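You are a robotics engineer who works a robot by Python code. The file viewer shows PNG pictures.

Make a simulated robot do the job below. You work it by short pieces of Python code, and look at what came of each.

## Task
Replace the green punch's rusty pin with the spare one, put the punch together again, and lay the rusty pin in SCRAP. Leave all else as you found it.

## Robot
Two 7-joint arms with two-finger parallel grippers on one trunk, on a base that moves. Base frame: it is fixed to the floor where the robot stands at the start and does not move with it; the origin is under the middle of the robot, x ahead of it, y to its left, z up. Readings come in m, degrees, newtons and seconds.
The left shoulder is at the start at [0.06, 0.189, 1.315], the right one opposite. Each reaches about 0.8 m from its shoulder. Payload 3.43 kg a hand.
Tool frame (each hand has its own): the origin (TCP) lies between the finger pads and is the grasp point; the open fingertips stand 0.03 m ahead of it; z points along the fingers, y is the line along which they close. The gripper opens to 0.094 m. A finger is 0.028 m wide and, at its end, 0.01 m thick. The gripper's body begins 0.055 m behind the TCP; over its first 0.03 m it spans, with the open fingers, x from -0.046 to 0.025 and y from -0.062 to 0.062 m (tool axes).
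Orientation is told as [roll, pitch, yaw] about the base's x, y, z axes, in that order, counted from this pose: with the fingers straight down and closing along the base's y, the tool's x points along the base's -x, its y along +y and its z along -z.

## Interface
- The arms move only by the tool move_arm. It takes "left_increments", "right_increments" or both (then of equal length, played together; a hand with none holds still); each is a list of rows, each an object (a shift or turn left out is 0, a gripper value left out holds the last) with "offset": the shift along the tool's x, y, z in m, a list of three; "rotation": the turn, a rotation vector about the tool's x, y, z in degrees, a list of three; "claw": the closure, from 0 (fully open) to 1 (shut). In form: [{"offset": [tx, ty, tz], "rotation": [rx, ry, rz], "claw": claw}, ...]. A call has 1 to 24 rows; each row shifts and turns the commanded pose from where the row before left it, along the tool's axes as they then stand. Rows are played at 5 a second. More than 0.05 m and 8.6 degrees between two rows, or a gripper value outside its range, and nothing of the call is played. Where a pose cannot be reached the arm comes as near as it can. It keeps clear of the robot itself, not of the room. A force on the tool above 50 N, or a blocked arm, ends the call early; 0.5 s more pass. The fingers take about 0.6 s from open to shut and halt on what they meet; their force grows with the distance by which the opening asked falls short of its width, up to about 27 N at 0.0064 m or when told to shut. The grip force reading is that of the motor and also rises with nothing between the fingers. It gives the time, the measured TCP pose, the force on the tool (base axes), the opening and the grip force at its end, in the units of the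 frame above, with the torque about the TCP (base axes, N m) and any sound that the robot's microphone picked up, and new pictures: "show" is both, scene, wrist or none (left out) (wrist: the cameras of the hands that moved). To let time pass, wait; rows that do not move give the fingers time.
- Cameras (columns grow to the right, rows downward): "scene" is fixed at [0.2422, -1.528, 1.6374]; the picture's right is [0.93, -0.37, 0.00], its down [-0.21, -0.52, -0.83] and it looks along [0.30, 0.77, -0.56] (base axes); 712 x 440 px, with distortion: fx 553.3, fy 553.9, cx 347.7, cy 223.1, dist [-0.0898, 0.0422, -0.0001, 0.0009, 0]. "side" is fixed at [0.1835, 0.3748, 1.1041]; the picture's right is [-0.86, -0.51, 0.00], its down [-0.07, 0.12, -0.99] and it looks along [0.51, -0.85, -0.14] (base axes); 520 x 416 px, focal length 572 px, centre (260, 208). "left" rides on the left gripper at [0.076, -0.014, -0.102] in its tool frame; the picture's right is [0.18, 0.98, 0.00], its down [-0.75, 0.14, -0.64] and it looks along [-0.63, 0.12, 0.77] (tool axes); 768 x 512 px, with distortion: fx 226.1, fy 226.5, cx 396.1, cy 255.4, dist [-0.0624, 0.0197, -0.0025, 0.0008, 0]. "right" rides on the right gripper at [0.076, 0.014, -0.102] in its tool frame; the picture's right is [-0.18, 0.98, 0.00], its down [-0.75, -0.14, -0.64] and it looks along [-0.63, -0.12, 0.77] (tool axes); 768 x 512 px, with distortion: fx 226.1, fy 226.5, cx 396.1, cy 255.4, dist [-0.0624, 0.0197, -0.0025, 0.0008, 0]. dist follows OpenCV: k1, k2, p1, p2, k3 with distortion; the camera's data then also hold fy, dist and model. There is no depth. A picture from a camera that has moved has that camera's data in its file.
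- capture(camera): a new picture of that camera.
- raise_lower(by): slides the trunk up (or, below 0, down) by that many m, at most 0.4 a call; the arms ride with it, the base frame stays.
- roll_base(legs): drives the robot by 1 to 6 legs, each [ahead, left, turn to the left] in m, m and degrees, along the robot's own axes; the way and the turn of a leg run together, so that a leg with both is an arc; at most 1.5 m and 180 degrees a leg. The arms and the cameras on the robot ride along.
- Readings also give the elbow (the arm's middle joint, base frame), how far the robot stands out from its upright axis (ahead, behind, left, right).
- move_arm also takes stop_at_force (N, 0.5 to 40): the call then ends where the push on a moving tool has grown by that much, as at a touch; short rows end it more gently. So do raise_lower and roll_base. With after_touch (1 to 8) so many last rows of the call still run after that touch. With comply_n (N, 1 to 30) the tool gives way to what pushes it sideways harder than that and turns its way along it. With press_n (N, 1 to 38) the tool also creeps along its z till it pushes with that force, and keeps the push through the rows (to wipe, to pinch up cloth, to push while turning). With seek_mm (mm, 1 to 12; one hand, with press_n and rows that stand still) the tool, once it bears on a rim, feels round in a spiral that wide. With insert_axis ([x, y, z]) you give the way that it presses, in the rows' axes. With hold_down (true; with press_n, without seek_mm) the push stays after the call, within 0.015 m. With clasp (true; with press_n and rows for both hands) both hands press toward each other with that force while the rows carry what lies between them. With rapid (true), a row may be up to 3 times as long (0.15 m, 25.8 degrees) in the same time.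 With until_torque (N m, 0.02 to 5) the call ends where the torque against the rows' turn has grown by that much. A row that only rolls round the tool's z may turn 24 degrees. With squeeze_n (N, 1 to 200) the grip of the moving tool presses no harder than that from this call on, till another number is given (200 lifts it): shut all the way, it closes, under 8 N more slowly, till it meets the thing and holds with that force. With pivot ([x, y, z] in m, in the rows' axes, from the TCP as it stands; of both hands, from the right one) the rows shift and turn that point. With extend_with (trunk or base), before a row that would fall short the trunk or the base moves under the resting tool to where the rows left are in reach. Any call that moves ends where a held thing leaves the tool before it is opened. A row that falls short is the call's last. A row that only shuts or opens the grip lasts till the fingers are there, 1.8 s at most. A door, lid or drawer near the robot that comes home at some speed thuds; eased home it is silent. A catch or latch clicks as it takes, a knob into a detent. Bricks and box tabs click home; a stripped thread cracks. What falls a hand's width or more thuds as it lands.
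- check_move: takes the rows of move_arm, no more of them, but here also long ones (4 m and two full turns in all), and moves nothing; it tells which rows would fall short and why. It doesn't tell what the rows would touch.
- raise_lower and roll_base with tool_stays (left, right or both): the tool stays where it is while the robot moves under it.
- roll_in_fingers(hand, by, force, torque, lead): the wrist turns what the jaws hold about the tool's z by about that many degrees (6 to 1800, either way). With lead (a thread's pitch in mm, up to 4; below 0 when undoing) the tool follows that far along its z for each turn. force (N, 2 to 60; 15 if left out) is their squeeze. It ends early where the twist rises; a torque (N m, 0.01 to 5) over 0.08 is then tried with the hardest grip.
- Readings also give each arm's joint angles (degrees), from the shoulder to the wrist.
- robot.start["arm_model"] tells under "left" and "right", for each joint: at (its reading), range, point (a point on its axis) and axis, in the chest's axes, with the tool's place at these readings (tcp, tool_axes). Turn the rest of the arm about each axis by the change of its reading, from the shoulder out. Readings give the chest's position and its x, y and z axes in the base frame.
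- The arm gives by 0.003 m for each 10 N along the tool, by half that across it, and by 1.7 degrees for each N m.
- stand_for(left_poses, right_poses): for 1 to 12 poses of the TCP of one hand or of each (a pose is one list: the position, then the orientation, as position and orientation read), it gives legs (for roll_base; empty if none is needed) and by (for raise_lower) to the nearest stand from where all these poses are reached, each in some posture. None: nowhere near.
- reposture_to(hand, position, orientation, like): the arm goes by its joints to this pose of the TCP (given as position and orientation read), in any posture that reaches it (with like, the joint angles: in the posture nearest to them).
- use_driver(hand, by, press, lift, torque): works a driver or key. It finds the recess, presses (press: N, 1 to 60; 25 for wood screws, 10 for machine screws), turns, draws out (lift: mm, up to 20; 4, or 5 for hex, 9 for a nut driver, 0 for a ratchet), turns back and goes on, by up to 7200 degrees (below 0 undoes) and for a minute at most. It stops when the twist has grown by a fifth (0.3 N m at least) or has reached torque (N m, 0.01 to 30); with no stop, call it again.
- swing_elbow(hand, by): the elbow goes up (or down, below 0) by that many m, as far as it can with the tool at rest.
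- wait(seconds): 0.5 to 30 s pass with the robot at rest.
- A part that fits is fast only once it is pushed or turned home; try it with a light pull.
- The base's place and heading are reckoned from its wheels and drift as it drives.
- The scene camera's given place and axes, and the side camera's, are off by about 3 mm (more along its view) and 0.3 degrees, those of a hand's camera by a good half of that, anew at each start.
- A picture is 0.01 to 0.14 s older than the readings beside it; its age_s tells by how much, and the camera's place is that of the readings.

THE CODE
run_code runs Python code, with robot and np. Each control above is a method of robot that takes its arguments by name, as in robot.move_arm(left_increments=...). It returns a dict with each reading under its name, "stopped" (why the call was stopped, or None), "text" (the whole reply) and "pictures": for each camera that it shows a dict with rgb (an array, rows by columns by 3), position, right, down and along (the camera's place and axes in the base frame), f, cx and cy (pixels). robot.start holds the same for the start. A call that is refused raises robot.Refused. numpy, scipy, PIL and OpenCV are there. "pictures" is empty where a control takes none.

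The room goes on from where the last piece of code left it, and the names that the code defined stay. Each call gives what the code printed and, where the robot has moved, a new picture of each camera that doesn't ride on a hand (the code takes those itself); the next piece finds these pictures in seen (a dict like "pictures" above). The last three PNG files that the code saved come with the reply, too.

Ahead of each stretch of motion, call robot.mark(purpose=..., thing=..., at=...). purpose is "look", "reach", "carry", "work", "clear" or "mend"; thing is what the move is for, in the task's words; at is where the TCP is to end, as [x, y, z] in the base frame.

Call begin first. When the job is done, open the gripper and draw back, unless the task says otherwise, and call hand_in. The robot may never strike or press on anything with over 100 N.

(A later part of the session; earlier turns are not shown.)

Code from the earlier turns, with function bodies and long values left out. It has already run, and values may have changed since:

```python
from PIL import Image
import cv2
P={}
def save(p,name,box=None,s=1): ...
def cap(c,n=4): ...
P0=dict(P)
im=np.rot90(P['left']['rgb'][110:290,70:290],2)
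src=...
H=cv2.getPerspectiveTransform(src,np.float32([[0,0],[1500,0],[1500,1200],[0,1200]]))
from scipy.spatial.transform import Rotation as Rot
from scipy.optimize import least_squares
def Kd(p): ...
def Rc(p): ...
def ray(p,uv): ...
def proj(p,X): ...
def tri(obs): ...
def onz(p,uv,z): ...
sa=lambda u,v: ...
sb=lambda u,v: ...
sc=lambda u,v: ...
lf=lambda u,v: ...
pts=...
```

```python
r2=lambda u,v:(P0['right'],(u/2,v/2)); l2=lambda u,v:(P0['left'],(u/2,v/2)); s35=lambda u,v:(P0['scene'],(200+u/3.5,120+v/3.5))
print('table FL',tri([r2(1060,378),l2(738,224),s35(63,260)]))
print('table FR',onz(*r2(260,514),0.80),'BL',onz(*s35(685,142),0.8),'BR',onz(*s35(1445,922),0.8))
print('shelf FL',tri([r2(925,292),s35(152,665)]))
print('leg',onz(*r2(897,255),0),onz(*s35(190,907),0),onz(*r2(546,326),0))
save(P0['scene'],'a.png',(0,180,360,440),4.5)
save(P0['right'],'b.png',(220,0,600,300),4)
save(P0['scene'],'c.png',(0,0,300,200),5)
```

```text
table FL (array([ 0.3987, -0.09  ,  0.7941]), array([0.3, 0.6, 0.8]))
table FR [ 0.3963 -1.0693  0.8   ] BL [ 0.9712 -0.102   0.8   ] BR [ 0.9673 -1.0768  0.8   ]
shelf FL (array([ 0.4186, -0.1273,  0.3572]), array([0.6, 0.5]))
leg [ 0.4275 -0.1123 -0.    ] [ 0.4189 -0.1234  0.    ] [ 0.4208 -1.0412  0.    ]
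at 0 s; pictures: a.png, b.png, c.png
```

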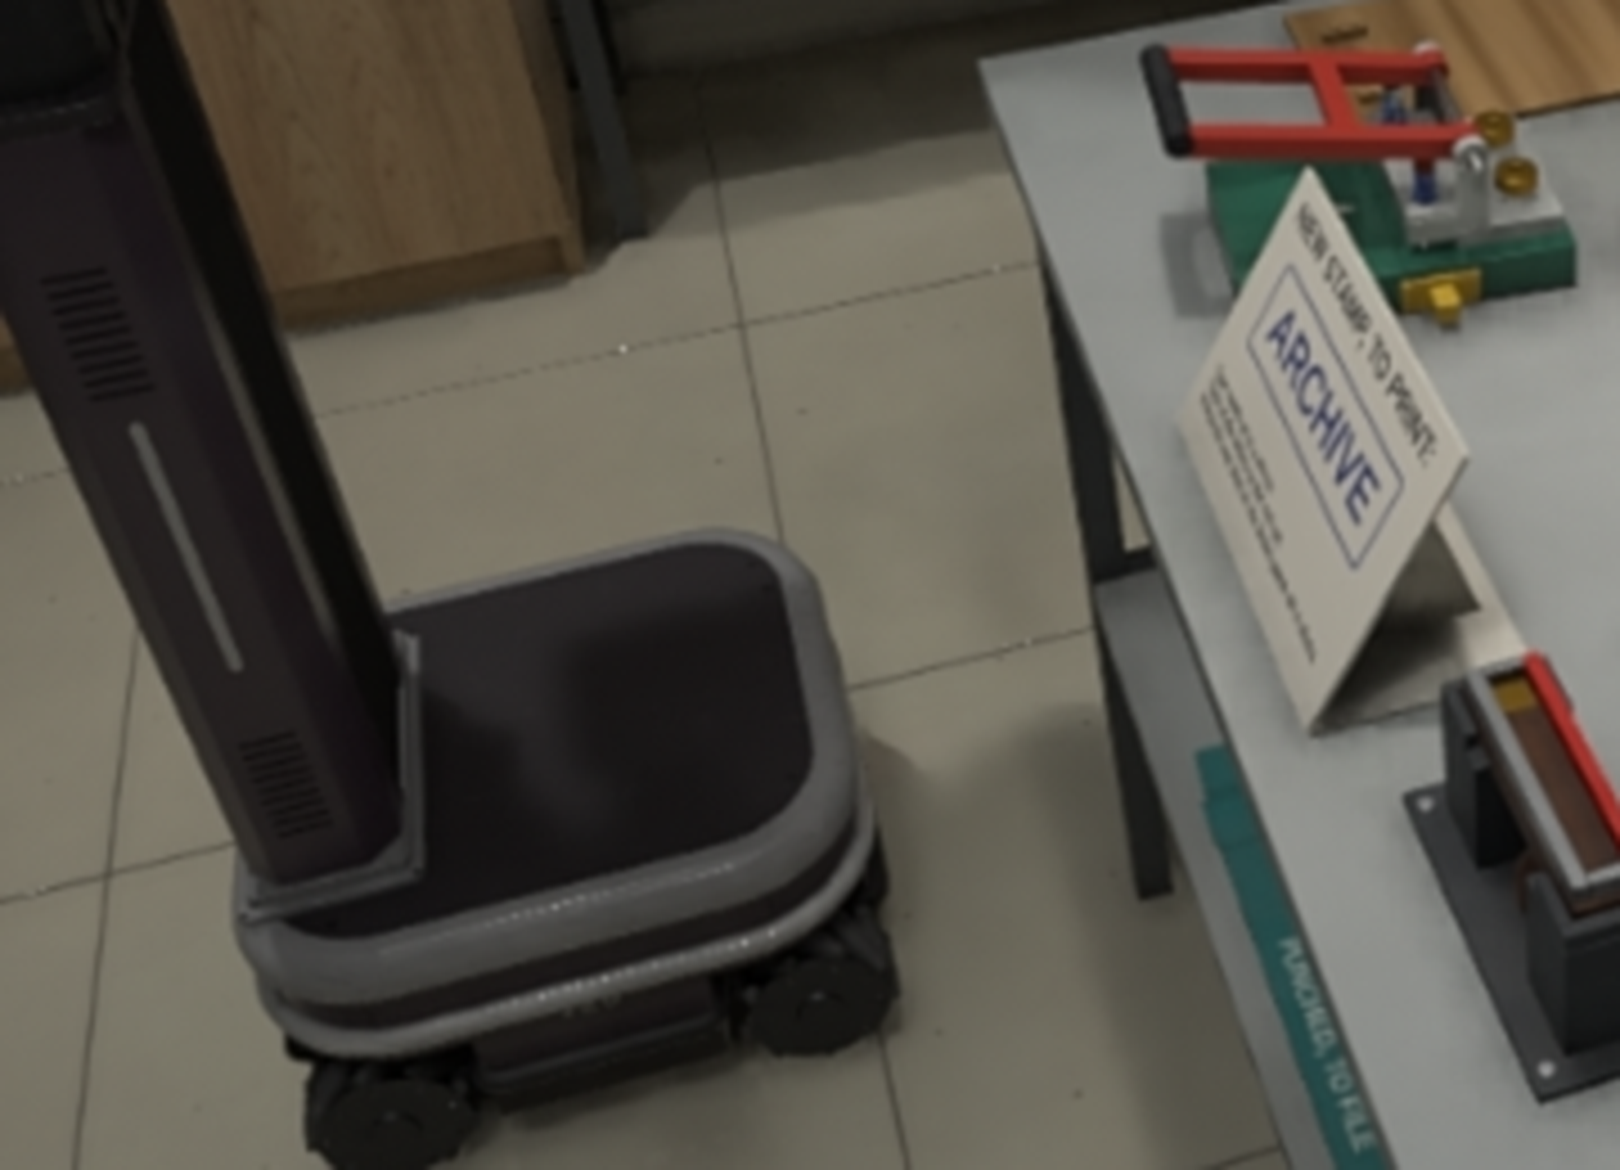

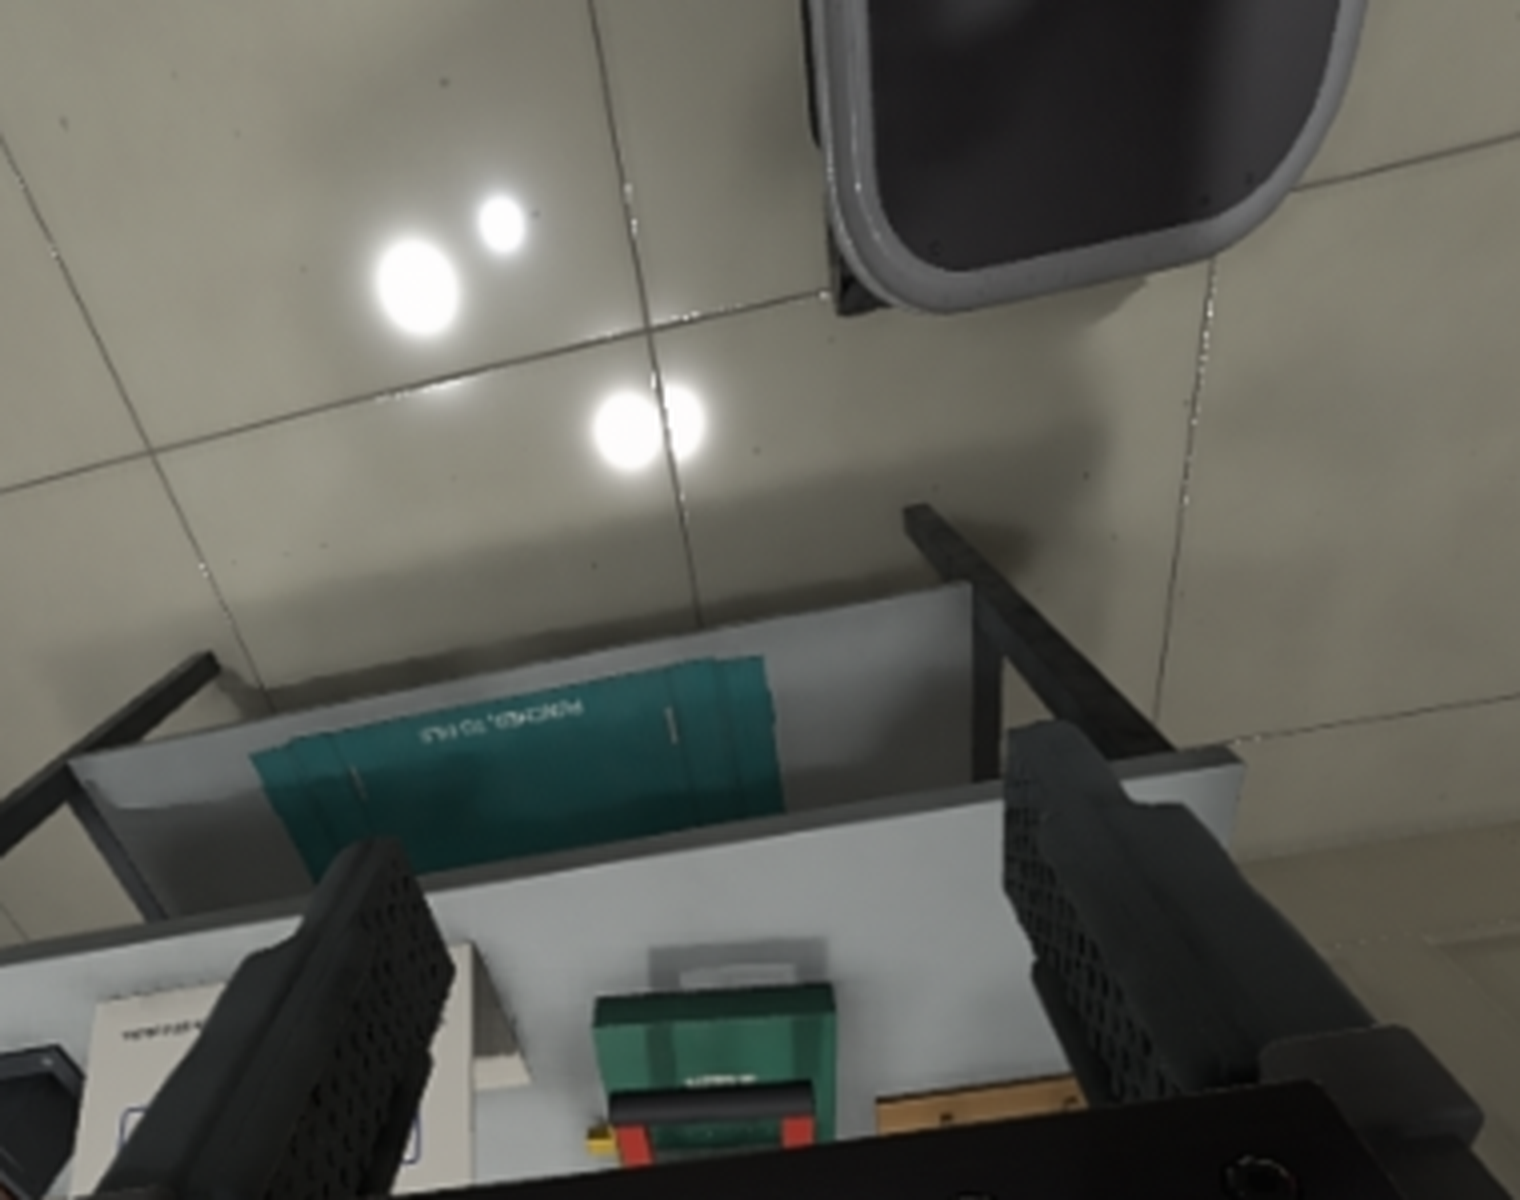

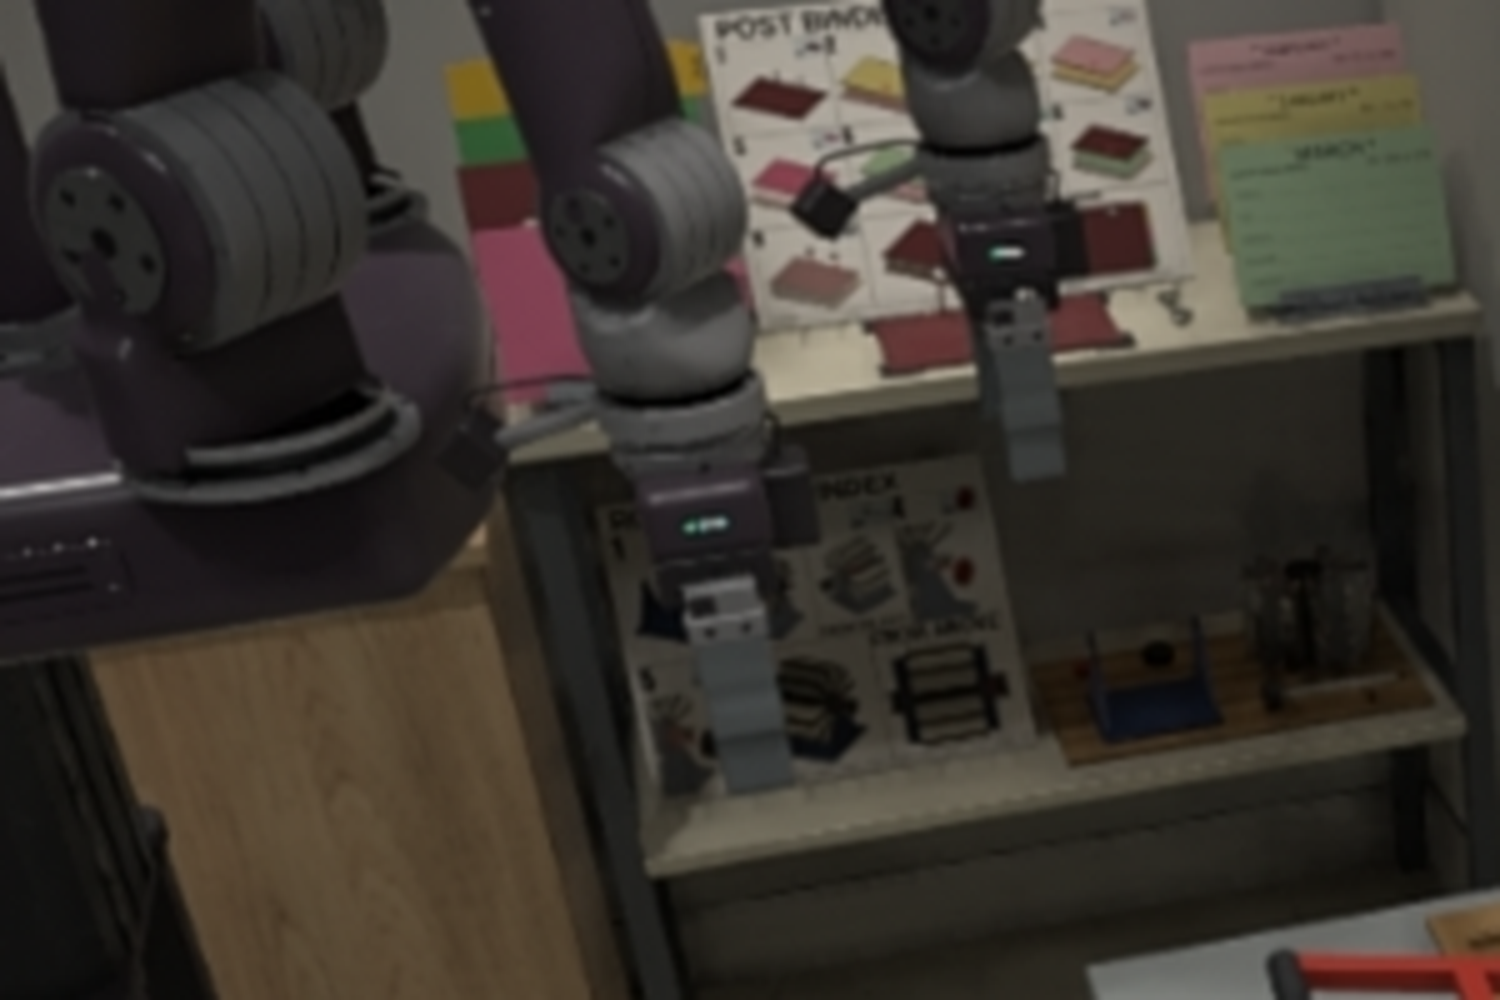

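```python
s45=lambda u,v:(P0['scene'],(u/4.5,180+v/4.5)); r4=lambda u,v:(P0['right'],(220+u/4,v/4))
for z in [0.18,0.22,0.26,0.30]:
    print(z,'front inner',onz(*s45(795,670),z),onz(*r4(1080,248),z),'side inner',onz(*s45(560,895),z),onz(*s45(560,577),z),onz(*r4(873,100),z),'outer',onz(*r4(1080,290),z))
print('wheel',onz(*s45(815,1055),0),onz(*r4(845,312),0.05))
print('sign top L',tri([s35(319,342),(P0['side'],(368,225)),l2(48,318)]))
print('sign top R',tri([s35(441,568),(P0['side'],(411,207))]))
print('sign bot L',tri([s35(215,540),(P0['side'],(413,318)),l2(197,157)]))
print('manual TL',tri([s35(930,95),(P0['side'],(170+85/8,130+135/8)),l2(226,767)]))
print('manual BL',tri([s35(708,458),l2(348,498)]))
for lp in [[[0.894,-0.21,0.88,0,0,0]],[[0.88,-0.21,0.87,0,-30,0]]]:
    print(robot.stand_for(left_poses=lp+[[0.59,-0.43,0.92,0,0,0],[0.59,-0.43,0.98,0,0,0]],right_poses=[[0.59,-0.43,0.92,0,0,0],[0.77,-0.47,0.86,0,0,0],[0.465,-0.375,0.93,0,0,90]]))
```

```text
0.18 front inner [0.1863 0.0546 0.18  ] [0.2011 0.0138 0.18  ] side inner [-0.012  -0.1224  0.18  ] [0.0086 0.241  0.18  ] [ 0.0731 -0.1628  0.18  ] outer [0.2318 0.0158 0.18  ]
0.22 front inner [0.1878 0.0111 0.22  ] [0.1998 0.0009 0.22  ] side inner [-0.005 -0.161  0.22 ] [0.015  0.1924 0.22  ] [ 0.0767 -0.1689  0.22  ] outer [0.2293 0.0028 0.22  ]
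0.26 front inner [ 0.1893 -0.0323  0.26  ] [ 0.1984 -0.012   0.26  ] side inner [ 0.0019 -0.1996  0.26  ] [0.0214 0.1439 0.26  ] [ 0.0802 -0.175   0.26  ] outer [ 0.2268 -0.0101  0.26  ]
0.3 front inner [ 0.1909 -0.0757  0.3   ] [ 0.1971 -0.0249  0.3   ] side inner [ 0.0089 -0.2382  0.3   ] [0.0278 0.0953 0.3   ] [ 0.0838 -0.1812  0.3   ] outer [ 0.2243 -0.0231  0.3   ]
wheel [ 0.1373 -0.1869  0.    ] [ 0.2162 -0.1829  0.05  ]
sign top L (array([ 0.5085, -0.4976,  0.9426]), array([2.6, 5.8, 1.8]))
sign top R (array([ 0.5039, -0.7538,  0.9476]), array([1. , 1.1]))
sign bot L (array([ 0.4286, -0.5034,  0.8017]), array([2.2, 3.2, 2.1]))
manual TL (array([ 0.9251, -0.544 ,  1.0633]), array([1.1, 2.7, 1.5]))
manual BL (array([ 0.7755, -0.5484,  0.8025]), array([0.2, 0.2]))
{'stopped': None, 'text': 'legs: [[0.675, -0.15, 0.0], [0.0, 0.0, -90.0]]\nby: 0.1', 'legs': [[0.675, -0.15, 0.0], [0.0, 0.0, -90.0]], 'by': 0.1, 'pictures': {}}
{'stopped': None, 'text': 'legs: [[0.225, -0.375, 0.0], [0.0, 0.0, 15.0]]\nby: -0.2', 'legs': [[0.225, -0.375, 0.0], [0.0, 0.0, 15.0]], 'by': -0.2, 'pictures': {}}
at 0 s; pictures: scene, side
```

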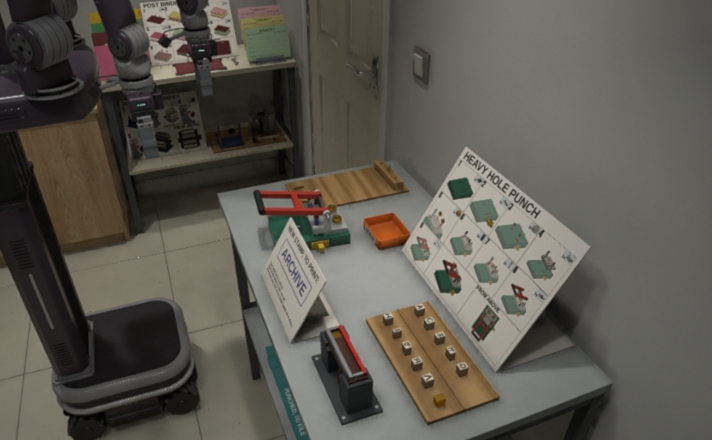

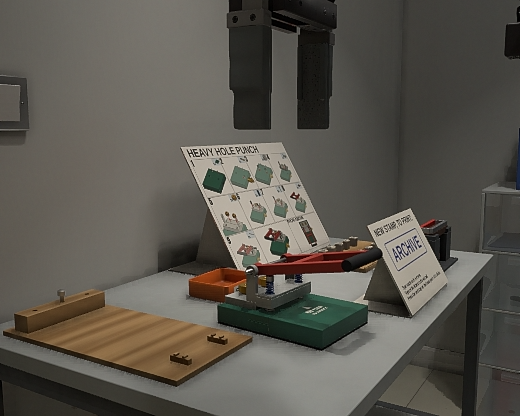

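```python
R0=np.diag([-1.,1,-1])
def Rm(rpy): return Rot.from_euler('xyz',rpy,degrees=True).as_matrix()@R0
def rpy(R): return Rot.from_matrix(R@R0.T).as_euler('xyz',degrees=True)
AM=robot.start['arm_model']
def fk(h,q,pts=False):
    m=AM[h]; R=np.eye(3); t=np.zeros(3); out=[]
    for i in range(7):
        a=np.array(m['axis'][i]);p=np.array(m['point'][i]); out.append(R@p+t)
        Ri=Rot.from_rotvec(a/np.linalg.norm(a)*np.radians(q[i]-m['at'][i])).as_matrix()
        t=t+R@(p-Ri@p); R=R@Ri
    if pts: return np.array(out)
    return R@np.array(m['tcp'])+t, R@np.array(m['tool_axes']).T
def ik(h,p,R,stand,q0=None):
    Rb=Rot.from_euler('z',stand[2],degrees=True).as_matrix(); c=np.array([stand[0],stand[1],stand[3]])
    pl=Rb.T@(np.array(p)-c); Rl=Rb.T@R; m=AM[h]; lo,hi=np.array(m['range']).T
    q0=np.array(m['at'] if q0 is None else q0); mid=(lo+hi)/2
    def f(q):
        a,B=fk(h,q); return np.r_[(a-pl)*1000,Rot.from_matrix(B@Rl.T).as_rotvec()*200,((q-mid)/(hi-lo)*2)**4*0.3]
    s=least_squares(f,np.clip(q0,lo+1,hi-1),bounds=(lo,hi)); return s.x,np.linalg.norm(s.fun[:6])
print('trunk front',onz(P0['scene'],(101,84),1.21),onz(P0['scene'],(84,117),1.13),onz(P0['scene'],(84,117),1.15))
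def tilt(t,yaw,spin=0): return Rot.from_euler('z',yaw,degrees=True).as_matrix()@Rot.from_euler('y',-t,degrees=True).as_matrix()@Rot.from_euler('z',spin,degrees=True).as_matrix()@R0
for stand in [(0.17,-0.36,0,1.313),(0.17,-0.36,0,1.21),(0.17,-0.36,-12,1.313),(0.19,-0.38,-12,1.313),(0.19,-0.38,-12,1.25)]:
    print(stand)
    for n,h,p,R in [('spare30','left',[0.882,-0.21,0.872],tilt(30,0)),('spare35','left',[0.88,-0.21,0.87],tilt(35,0)),('ins','left',[0.578,-0.425,0.905],tilt(35,-5)),('insup','left',[0.578,-0.425,0.97],tilt(35,-5)),
        ('lev0','left',[0.465,-0.372,0.925],tilt(0,-5,-90)),('lev1','left',[0.615,-0.385,1.055],tilt(10,-5,-90)),('lev2','left',[0.76,-0.39,0.845],tilt(20,-5,-90)),
        ('rust','right',[0.587,-0.425,0.91],tilt(0,-5)),('scrap','right',[0.76,-0.475,0.85],tilt(30,0))]:
        q,e=ik(h,p,R,stand); print('  ',n,q.round(0),round(e,1))
```

```text
trunk front [ 0.1586 -0.2166  1.21  ] [ 0.1023 -0.1931  1.13  ] [ 0.1078 -0.2458  1.15  ]
(0.17, -0.36, 0, 1.313)
   spare30 [ -4. 116. -12.  20.  -5.  25.   8.] 15.9
   spare35 [ -4. 118. -12.  20.  -7.  20.  10.] 7.4
   ins [-47.  64.  27.  88.  42. -35.  -1.] 0.0
   insup [-47.  48.  35.  92.  47. -31.  -6.] 0.0
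   lev0 [-41.  48.  36.  97.   1.  -1. -55.] 0.0
   lev1 [-31.  45.  11.  98. -15.  17. -50.] 0.0
   lev2 [-25. 100.   2.  36. -17.  23. -56.] 0.0
   rust [-19.  64.  15.  92.   1.   8.  23.] 0.0
   scrap [-10.  82.  20.  57.  29. -10. -21.] 0.0
(0.17, -0.36, 0, 1.21)
   spare30 [-4. 86.  3. 38. -6. 22.  9.] 0.0
   spare35 [ -4.  81.   9.  44. -12.  12.  16.] 0.0
   ins [-46.  41.  34.  97.  50. -30. -10.] 0.0
   insup [-47.   9.  70.  75. -93.  22. 129.] 0.0
   lev0 [-41.  29.  34. 108.  -0.   9. -54.] 0.0
   lev1 [-31.  33.   5. 102.  -9.  30. -57.] 0.0
   lev2 [-25.  76.   9.  57. -20.  20. -53.] 0.0
   rust [-19.  47.  14. 103.   0.  16.  24.] 0.0
   scrap [-10.  62.  23.  73.  32.  -9. -23.] 0.0
(0.17, -0.36, -12, 1.313)
   spare30 [ 9. 98.  4. 36. -7. 12.  9.] 0.0
   spare35 [  9.  99.  -4.  50. 100.  -2. -98.] 0.0
   ins [-38.  58.  39.  88.  40. -38.   5.] 0.0
   insup [-38.  43.  43.  95.  44. -35.   1.] 0.0
   lev0 [-31.  41.  47.  97.   0.  -6. -52.] 0.0
   lev1 [-20.  37.  20. 104. -23.  12. -40.] 0.0
   lev2 [-13.  87.  12.  52. -36.  11. -35.] 0.0
   rust [-30.  69.  11.  84.   0.  16.  23.] 0.0
   scrap [-22.  95.   2.  53.  93.  -5. -84.] 0.0
(0.19, -0.38, -12, 1.313)
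   spare30 [12. 90. 10. 45. -3.  5.  3.] 0.0
   spare35 [12. 88. 13. 48.  4. -4. -4.] 0.0
   ins [-38.  54.  45.  89.  38. -42.  10.] 0.0
   insup [-38.  39.  48.  98.  41. -39.   6.] 0.0
   lev0 [-31.  39.  52. 100.   0. -10. -52.] 0.0
   lev1 [-19.  30.  27. 106. -31.   8. -33.] 0.0
   lev2 [-12.  80.  23.  54. -58.   8. -15.] 0.0
   rust [-34.  67.  12.  86.   0.  14.  26.] 0.0
   scrap [-25.  89.  12.  53.  65.  -7. -54.] 0.0
(0.19, -0.38, -12, 1.25)
   spare30 [12. 75. 16. 55. -4.  4.  4.] 0.0
   spare35 [12. 73. 19. 57.  4. -5. -4.] 0.0
   ins [-38.  40.  48.  98.  40. -39.   6.] 0.0
   insup [-38.  27.  44. 108.  46. -35.  -1.] 0.0
   lev0 [-31.  25.  49. 110.   0.  -5. -52.] 0.0
   lev1 [-19.  24.  19. 112. -16.  16. -49.] 0.0
   lev2 [-12.  66.  26.  64. -56.   8. -16.] 0.0
   rust [-34.  57.  11.  94.   0.  17.  26.] 0.0
   scrap [-25.  75.  15.  64.  59.  -7. -47.] 0.0
at 0 s; pictures: none, as the robot has not moved
```

```python
from scipy.spatial.transform import Slerp
ST={k:robot.start[k] for k in robot.start if k not in('pictures','arm_model')}
def upd(r):
    for k,v in r.items():
        if k!='pictures': ST[k]=v
    return r
def pose(h): return np.array(ST[h+'_position'],float),Rm(ST[h+'_orientation'])
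def rows_from(p,R,seq):
    rows=[]
    for w in seq:
        p2,R2=np.array(w[0],float),w[1]
        row={'offset':(R.T@(p2-p)).tolist(),'rotation':Rot.from_matrix(R.T@R2).as_rotvec(degrees=True).tolist()}
        if len(w)>2 and w[2] is not None: row['claw']=float(w[2])
        rows.append(row);p,R=p2,R2
    return rows
def tostand(p,R,stand):
    Rb=Rot.from_euler('z',stand[2],degrees=True).as_matrix()
    return Rb.T@(np.array(p)-[stand[0],stand[1],stand[3]-1.313]),Rb.T@R
L=[('lev0up',[0.465,-0.372,1.0],tilt(0,-5,-90)),('lev0',[0.465,-0.372,0.925],tilt(0,-5,-90)),('lev.5',[0.505,-0.375,1.01],tilt(0,-5,-90)),('lev1',[0.615,-0.385,1.055],tilt(0,-5,-90)),('lev2',[0.76,-0.39,0.85],tilt(8,-5,-90)),
('spareup',[0.878,-0.21,0.94],tilt(22,0)),('spare',[0.878,-0.21,0.872],tilt(22,0)),('insup',[0.578,-0.425,0.98],tilt(22,-10)),('ins',[0.578,-0.425,0.905],tilt(22,-10))]
Rr=[('rust',[0.587,-0.425,0.91],tilt(0,-5)),('scrap',[0.76,-0.475,0.85],tilt(25,0))]
for stand in [(0.20,-0.38,-15,1.313),(0.20,-0.38,-12,1.25),(0.21,-0.39,-12,1.313)]:
    print(stand)
    for h,S in(('left',L),('right',Rr)):
        for n,p,R in S:
            q,e=ik(h,p,R,stand); print('  ',n,q.round(0),round(e,1))
    print(robot.check_move(left_increments=rows_from(*pose('left'),[tostand(p,R,stand) for n,p,R in L]))['text'])
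```

```text
(0.2, -0.38, -15, 1.313)
   lev0up [-30.  21.  51. 114.   0.  -6. -50.] 0.0
   lev0 [-30.  38.  54. 102.   0. -13. -50.] 0.0
   lev.5 [-24.  24.  44. 112.   5.  -0. -61.] 0.0
   lev1 [-14.  35.  19. 108.  -0.  17. -66.] 0.0
   lev2 [ -7.  84.  10.  60.  -8.  18. -65.] 0.0
   spareup [15. 74. 12. 59. -0. 13. -0.] 0.0
   spare [15. 88. 10. 47.  0. 13. -0.] 0.0
   insup [-31.  34.  45. 102.  34. -23.   2.] 0.0
   ins [-31.  49.  46.  91.  28. -27.   8.] 0.0
   rust [-37.  67.  12.  86.   0.  14.  26.] 0.0
   scrap [ -27.   96.   -4.   59.  131.   -7. -120.] 0.0
every row is in reach
(0.2, -0.38, -12, 1.25)
   lev0up [-33.  12.  42. 122.  -0.   5. -50.] 0.0
   lev0 [-33.  25.  50. 111.   0.  -6. -51.] 0.0
   lev.5 [-27.  15.  36. 119.  -0.  10. -56.] 0.0
   lev1 [-17.  31.  10. 112.  -0.  27. -66.] 0.0
   lev2 [-11.  75.   9.  69.  -7.  20. -66.] 0.0
   spareup [12. 66. 10. 65. -1. 17.  1.] 0.0
   spare [12. 77. 11. 55. -1. 15.  1.] 0.0
   insup [-33.   4.  70.  87. -92.  12. 125.] 0.0
   ins [-33.  38.  44.  99.  34. -22.   1.] 0.0
   rust [-34.  56.  12.  96.   0.  16.  27.] 0.0
   scrap [-24.  80.   2.  73. 100.  -5. -89.] 0.0
every row is in reach
(0.21, -0.39, -12, 1.313)
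   lev0up [-33.  21.  51. 114.   0.  -6. -51.] 0.0
   lev0 [-33.  37.  54. 103.   0. -14. -51.] 0.0
   lev.5 [-27.  23.  45. 112.   3.  -1. -59.] 0.0
   lev1 [-17.  34.  20. 108.  -0.  17. -66.] 0.0
   lev2 [-10.  84.  10.  61.  -8.  17. -66.] 0.0
   spareup [13. 74. 12. 60.  1. 12. -2.] 0.0
   spare [13. 88. 10. 47.  1. 13. -2.] 0.0
   insup [-33.  34.  46. 103.  33. -23.   2.] 0.0
   ins [-33.  49.  46.  91.  27. -28.   8.] 0.0
   rust [-36.  66.  14.  90.   0.  11.  29.] 0.0
   scrap [-26.  90.   4.  61.  92.  -6. -79.] 0.0
every row is in reach
at 0 s; pictures: scene, side
```

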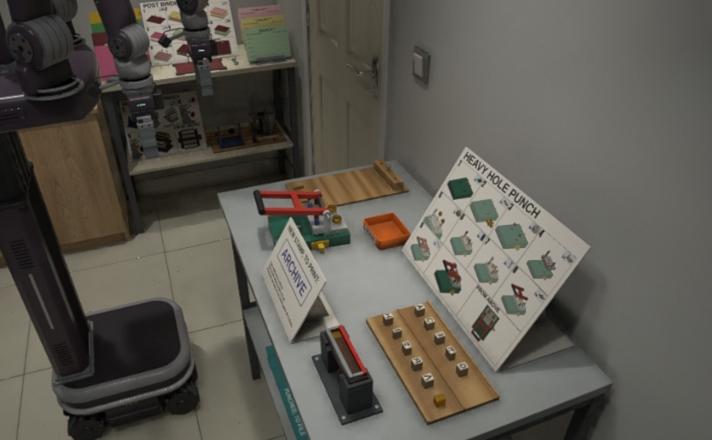

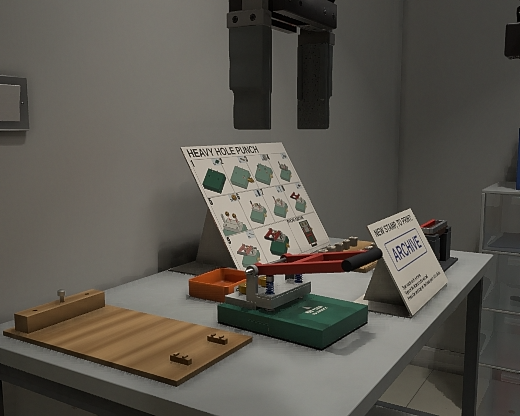

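```python
robot.mark(purpose='reach',thing="green punch",at=[0.59,-0.54,1.13])
r=upd(robot.roll_base(legs=[[0.129,-0.352,-14.3],[0.12,0,0]]))
print(r['text'])
P1={c:cap(c) for c in ['scene','side','left','right']}
save(P1['left'],'l.png',s=2); save(P1['right'],'r.png',s=2)
```

```text
t: 3.8
left_position: [0.5937, -0.5264, 1.1315]
left_orientation: [0.1, 0.1, -14.3]
left_contact_force: [-0.2, 0.7, 0.1]
left_wrist_torque: [0.01, -0.01, -0.02]
left_opening: 0.0939
left_grasp_force: 0.1
left_joint angles: [-33.3, 37.5, 4.9, 100.8, 0.0, 36.9, 33.3]
left_elbow: [0.4611, -0.387, 1.5358]
right_position: [0.3552, -0.7693, 1.1217]
right_orientation: [0.1, 0.1, -14.3]
right_contact_force: [-1.1, 0.1, 0.2]
right_wrist_torque: [-0.02, -0.04, 0.02]
right_opening: 0.0941
right_grasp_force: 0.0
right_joint angles: [39.1, 4.4, 31.1, 130.4, 0.1, 14.1, -39.2]
right_elbow: [0.2948, -0.6887, 1.5823]
trunk travel left (down, up): [-0.887, 0.103]
robot x, y, heading: [0.2053, -0.3835, -14.3]
stands out: [0.467, 0.246, 0.278, 0.398]
chest position: [0.2057, -0.3849, 1.3134]
chest axes: [[0.9688, -0.2478, -0.0017], [0.2478, 0.9688, 0.001], [0.0014, -0.0014, 1.0]]
at 4 s; pictures: scene, side, l.png, r.png
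```

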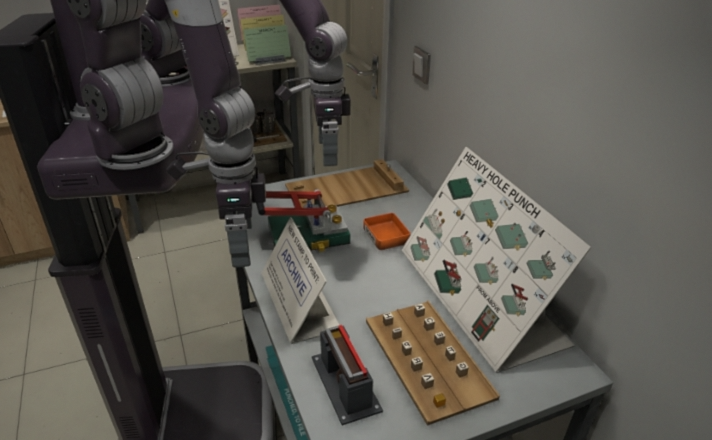

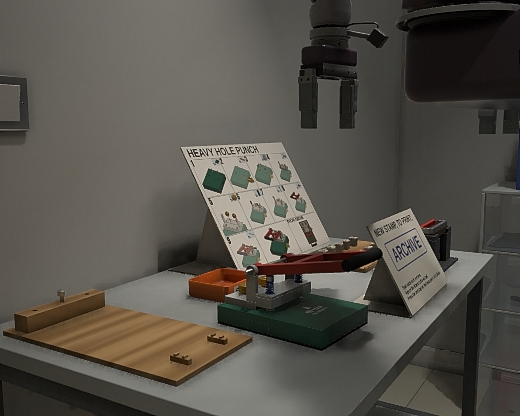

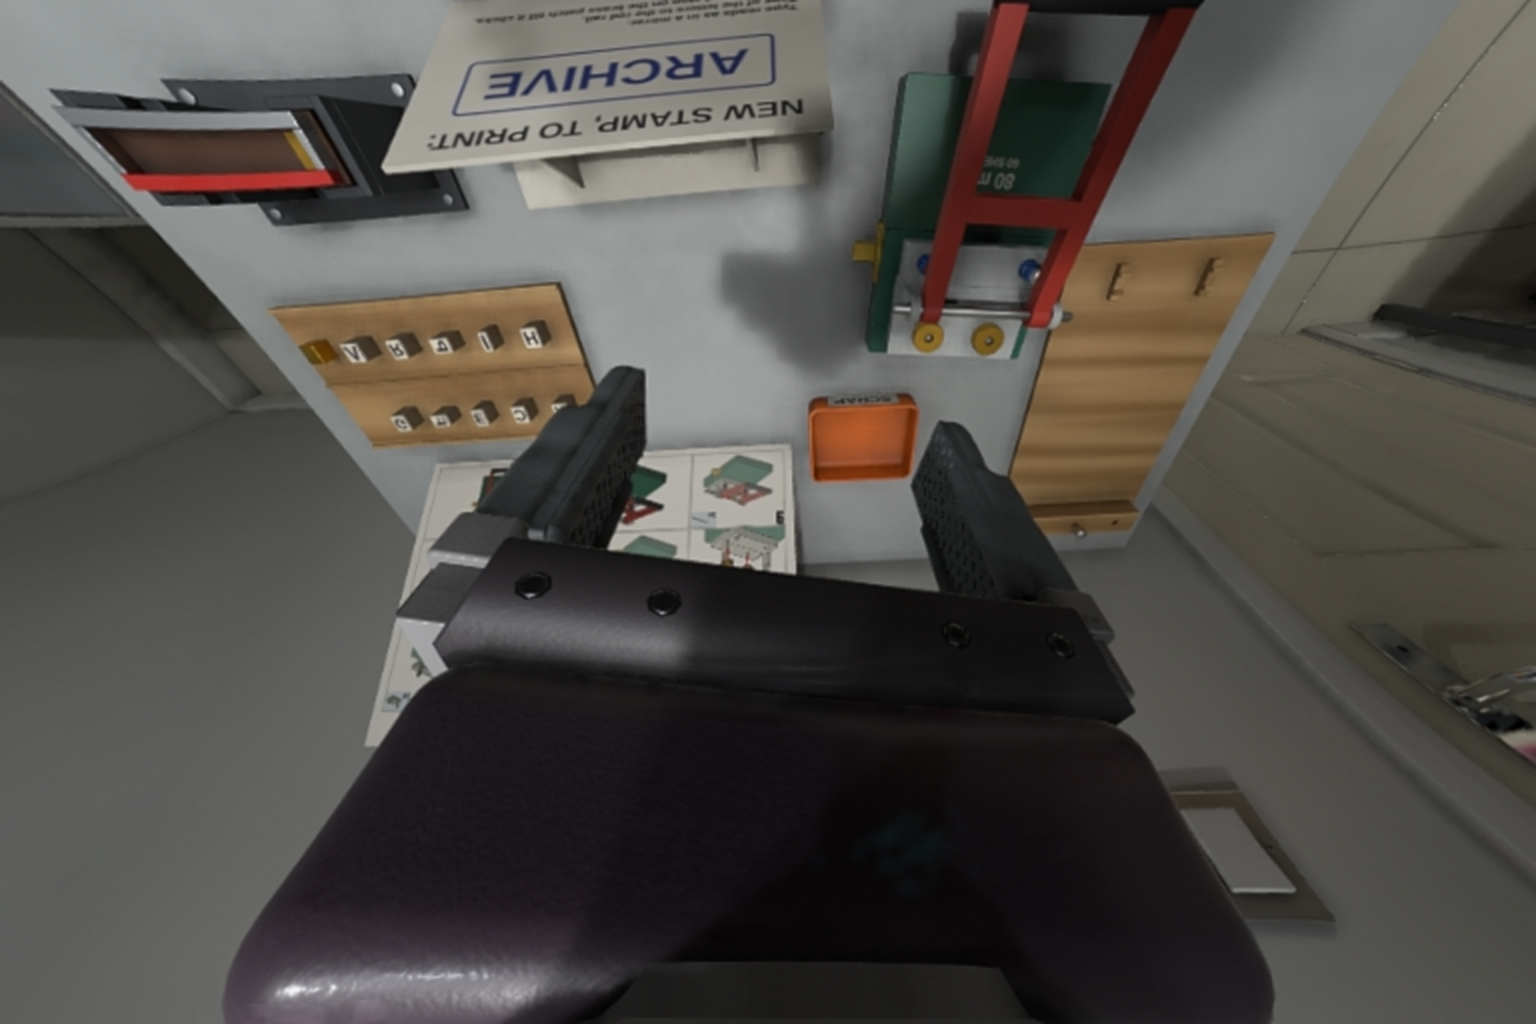

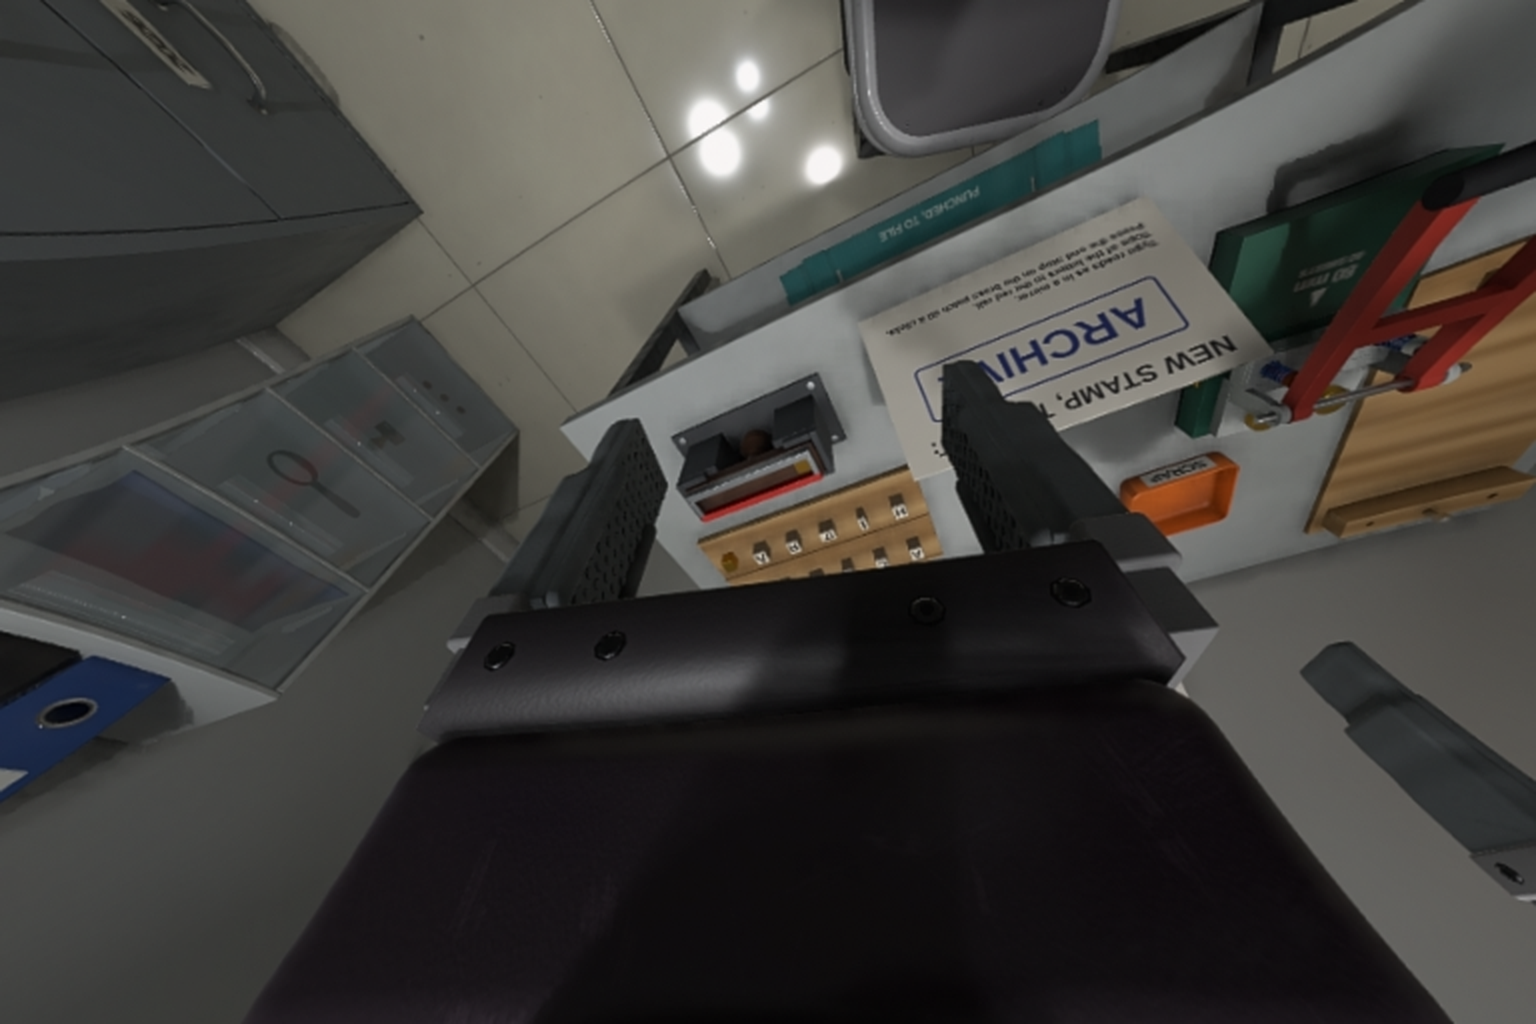

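```python
from PIL import ImageDraw
def zoom(p,name,box,s,pts=None,gamma=1.0,grid=10):
    a=p['rgb']
    if gamma!=1: a=(255*(a/255.)**gamma).astype(np.uint8)
    im=Image.fromarray(a).crop(box); im=im.resize((int(im.width*s),int(im.height*s)),Image.BICUBIC); d=ImageDraw.Draw(im)
    if pts is not None:
        for uv in proj(p,pts):
            x,y=(uv[0]-box[0])*s,(uv[1]-box[1])*s; d.ellipse([x-1.5,y-1.5,x+1.5,y+1.5],fill=(0,255,255))
    im.save(name)
    return lambda u,v:(p,(box[0]+u/s,box[1]+v/s))
zl1=zoom(P1['left'],'a.png',(390,90,570,280),7,gamma=0.8)
zr1=zoom(P1['right'],'b.png',(550,60,768,280),6,gamma=0.8)
```

```text
at 4 s; pictures: a.png, b.png
```

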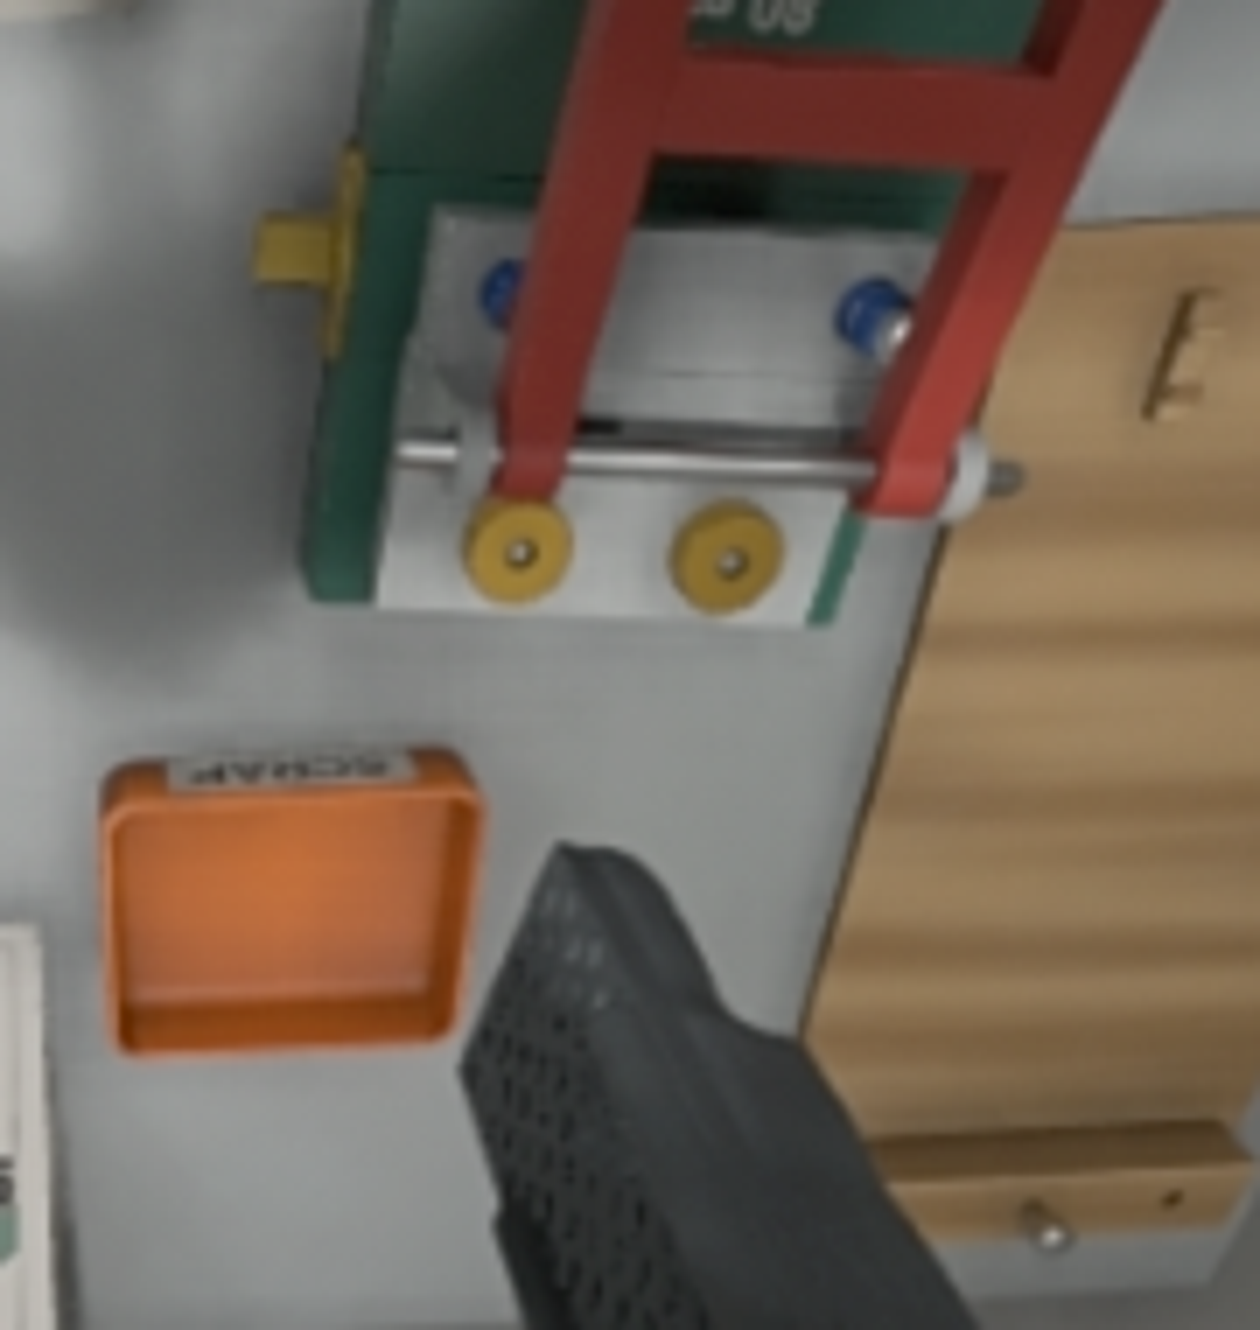

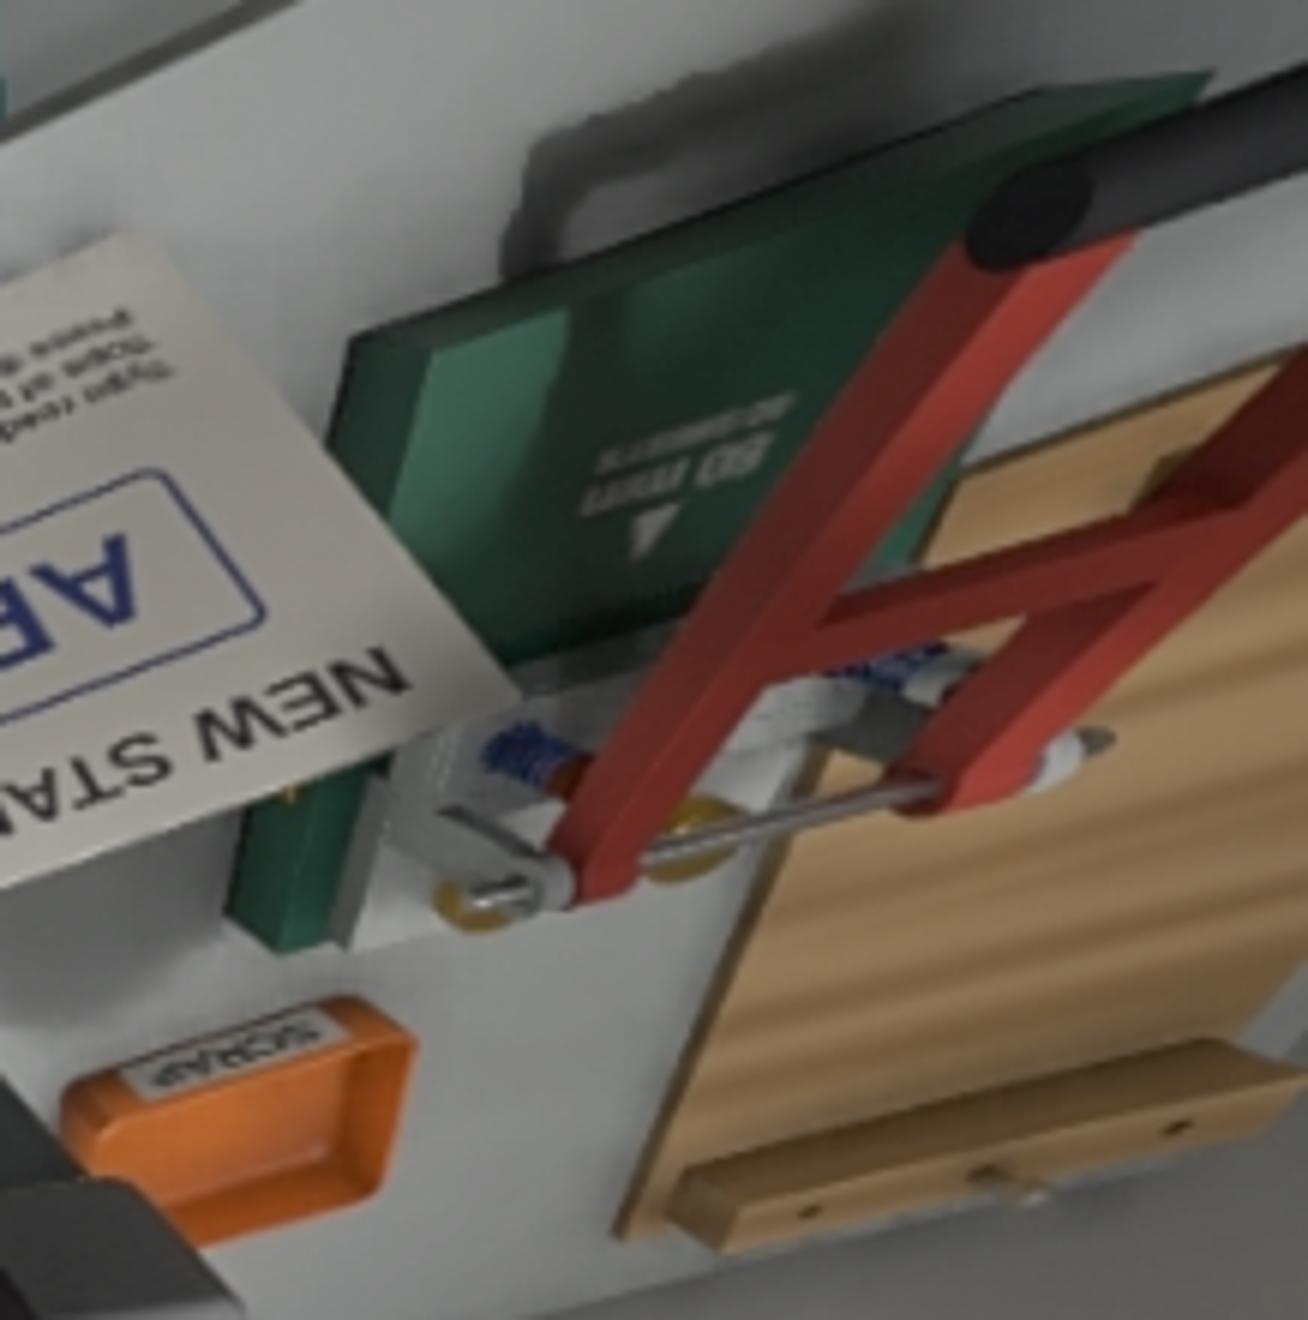

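```python
new={'rodL':[zl1(1024,481),zr1(1114,738)],'rodR':[zl1(393,451),zr1(466,902)],'holeL':[zl1(1172,1198),zr1(1177,1128)],'spare':[zl1(1052,1234),zr1(1038,1193)],
'baseBRtop':[zl1(314,600),zr1(281,954)],'baseFRtop':[(P1['left'],(907/2,73/2)),zr1(433,351)],'baseFLtop':[(P1['left'],(1111/2,84/2)),zr1(1215,71)],
'signTL':[(P1['left'],(833/2,128/2)),zr1(524,698)],'trayFL':[zl1(478,800),zr1(413,1045)],'trayBL':[zl1(450,1038),zr1(376,1192)]}
for k,o in new.items(): print(k,*tri(o), tri(pts[k])[0] if k in pts else '')
print('gripR',onz(*zr1(1028,213),0.92))
```

```text
rodL [ 0.6292 -0.3174  0.8937] [2.2 1.7] [ 0.62   -0.3138  0.8978]
rodR [ 0.6175 -0.4525  0.8903] [1.3 1.4] [ 0.6152 -0.4558  0.8896]
holeL [ 0.8925 -0.1549  0.8382] [0.7 0.5] [ 0.8937 -0.1598  0.8354]
spare [ 0.8886 -0.2058  0.8554] [1.1 1. ] [ 0.8939 -0.2096  0.8538]
baseBRtop [ 0.6705 -0.4592  0.8322] [1. 1.] 
baseFRtop [ 0.4845 -0.4398  0.8287] [2.2 2.2] [ 0.4799 -0.4362  0.8351]
baseFLtop [ 0.4982 -0.3009  0.8294] [3.4 2.1] [ 0.495  -0.3078  0.8302]
signTL [ 0.5117 -0.4978  0.9451] [2.8 3.2] 
trayFL [ 0.7287 -0.4128  0.8366] [0.3 0.4] [ 0.725  -0.4173  0.8305]
trayBL [ 0.8117 -0.4111  0.8326] [0.8 0.8] 
gripR [ 0.4595 -0.4159  0.92  ]
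at 4 s; pictures: none, as the robot has not moved
```

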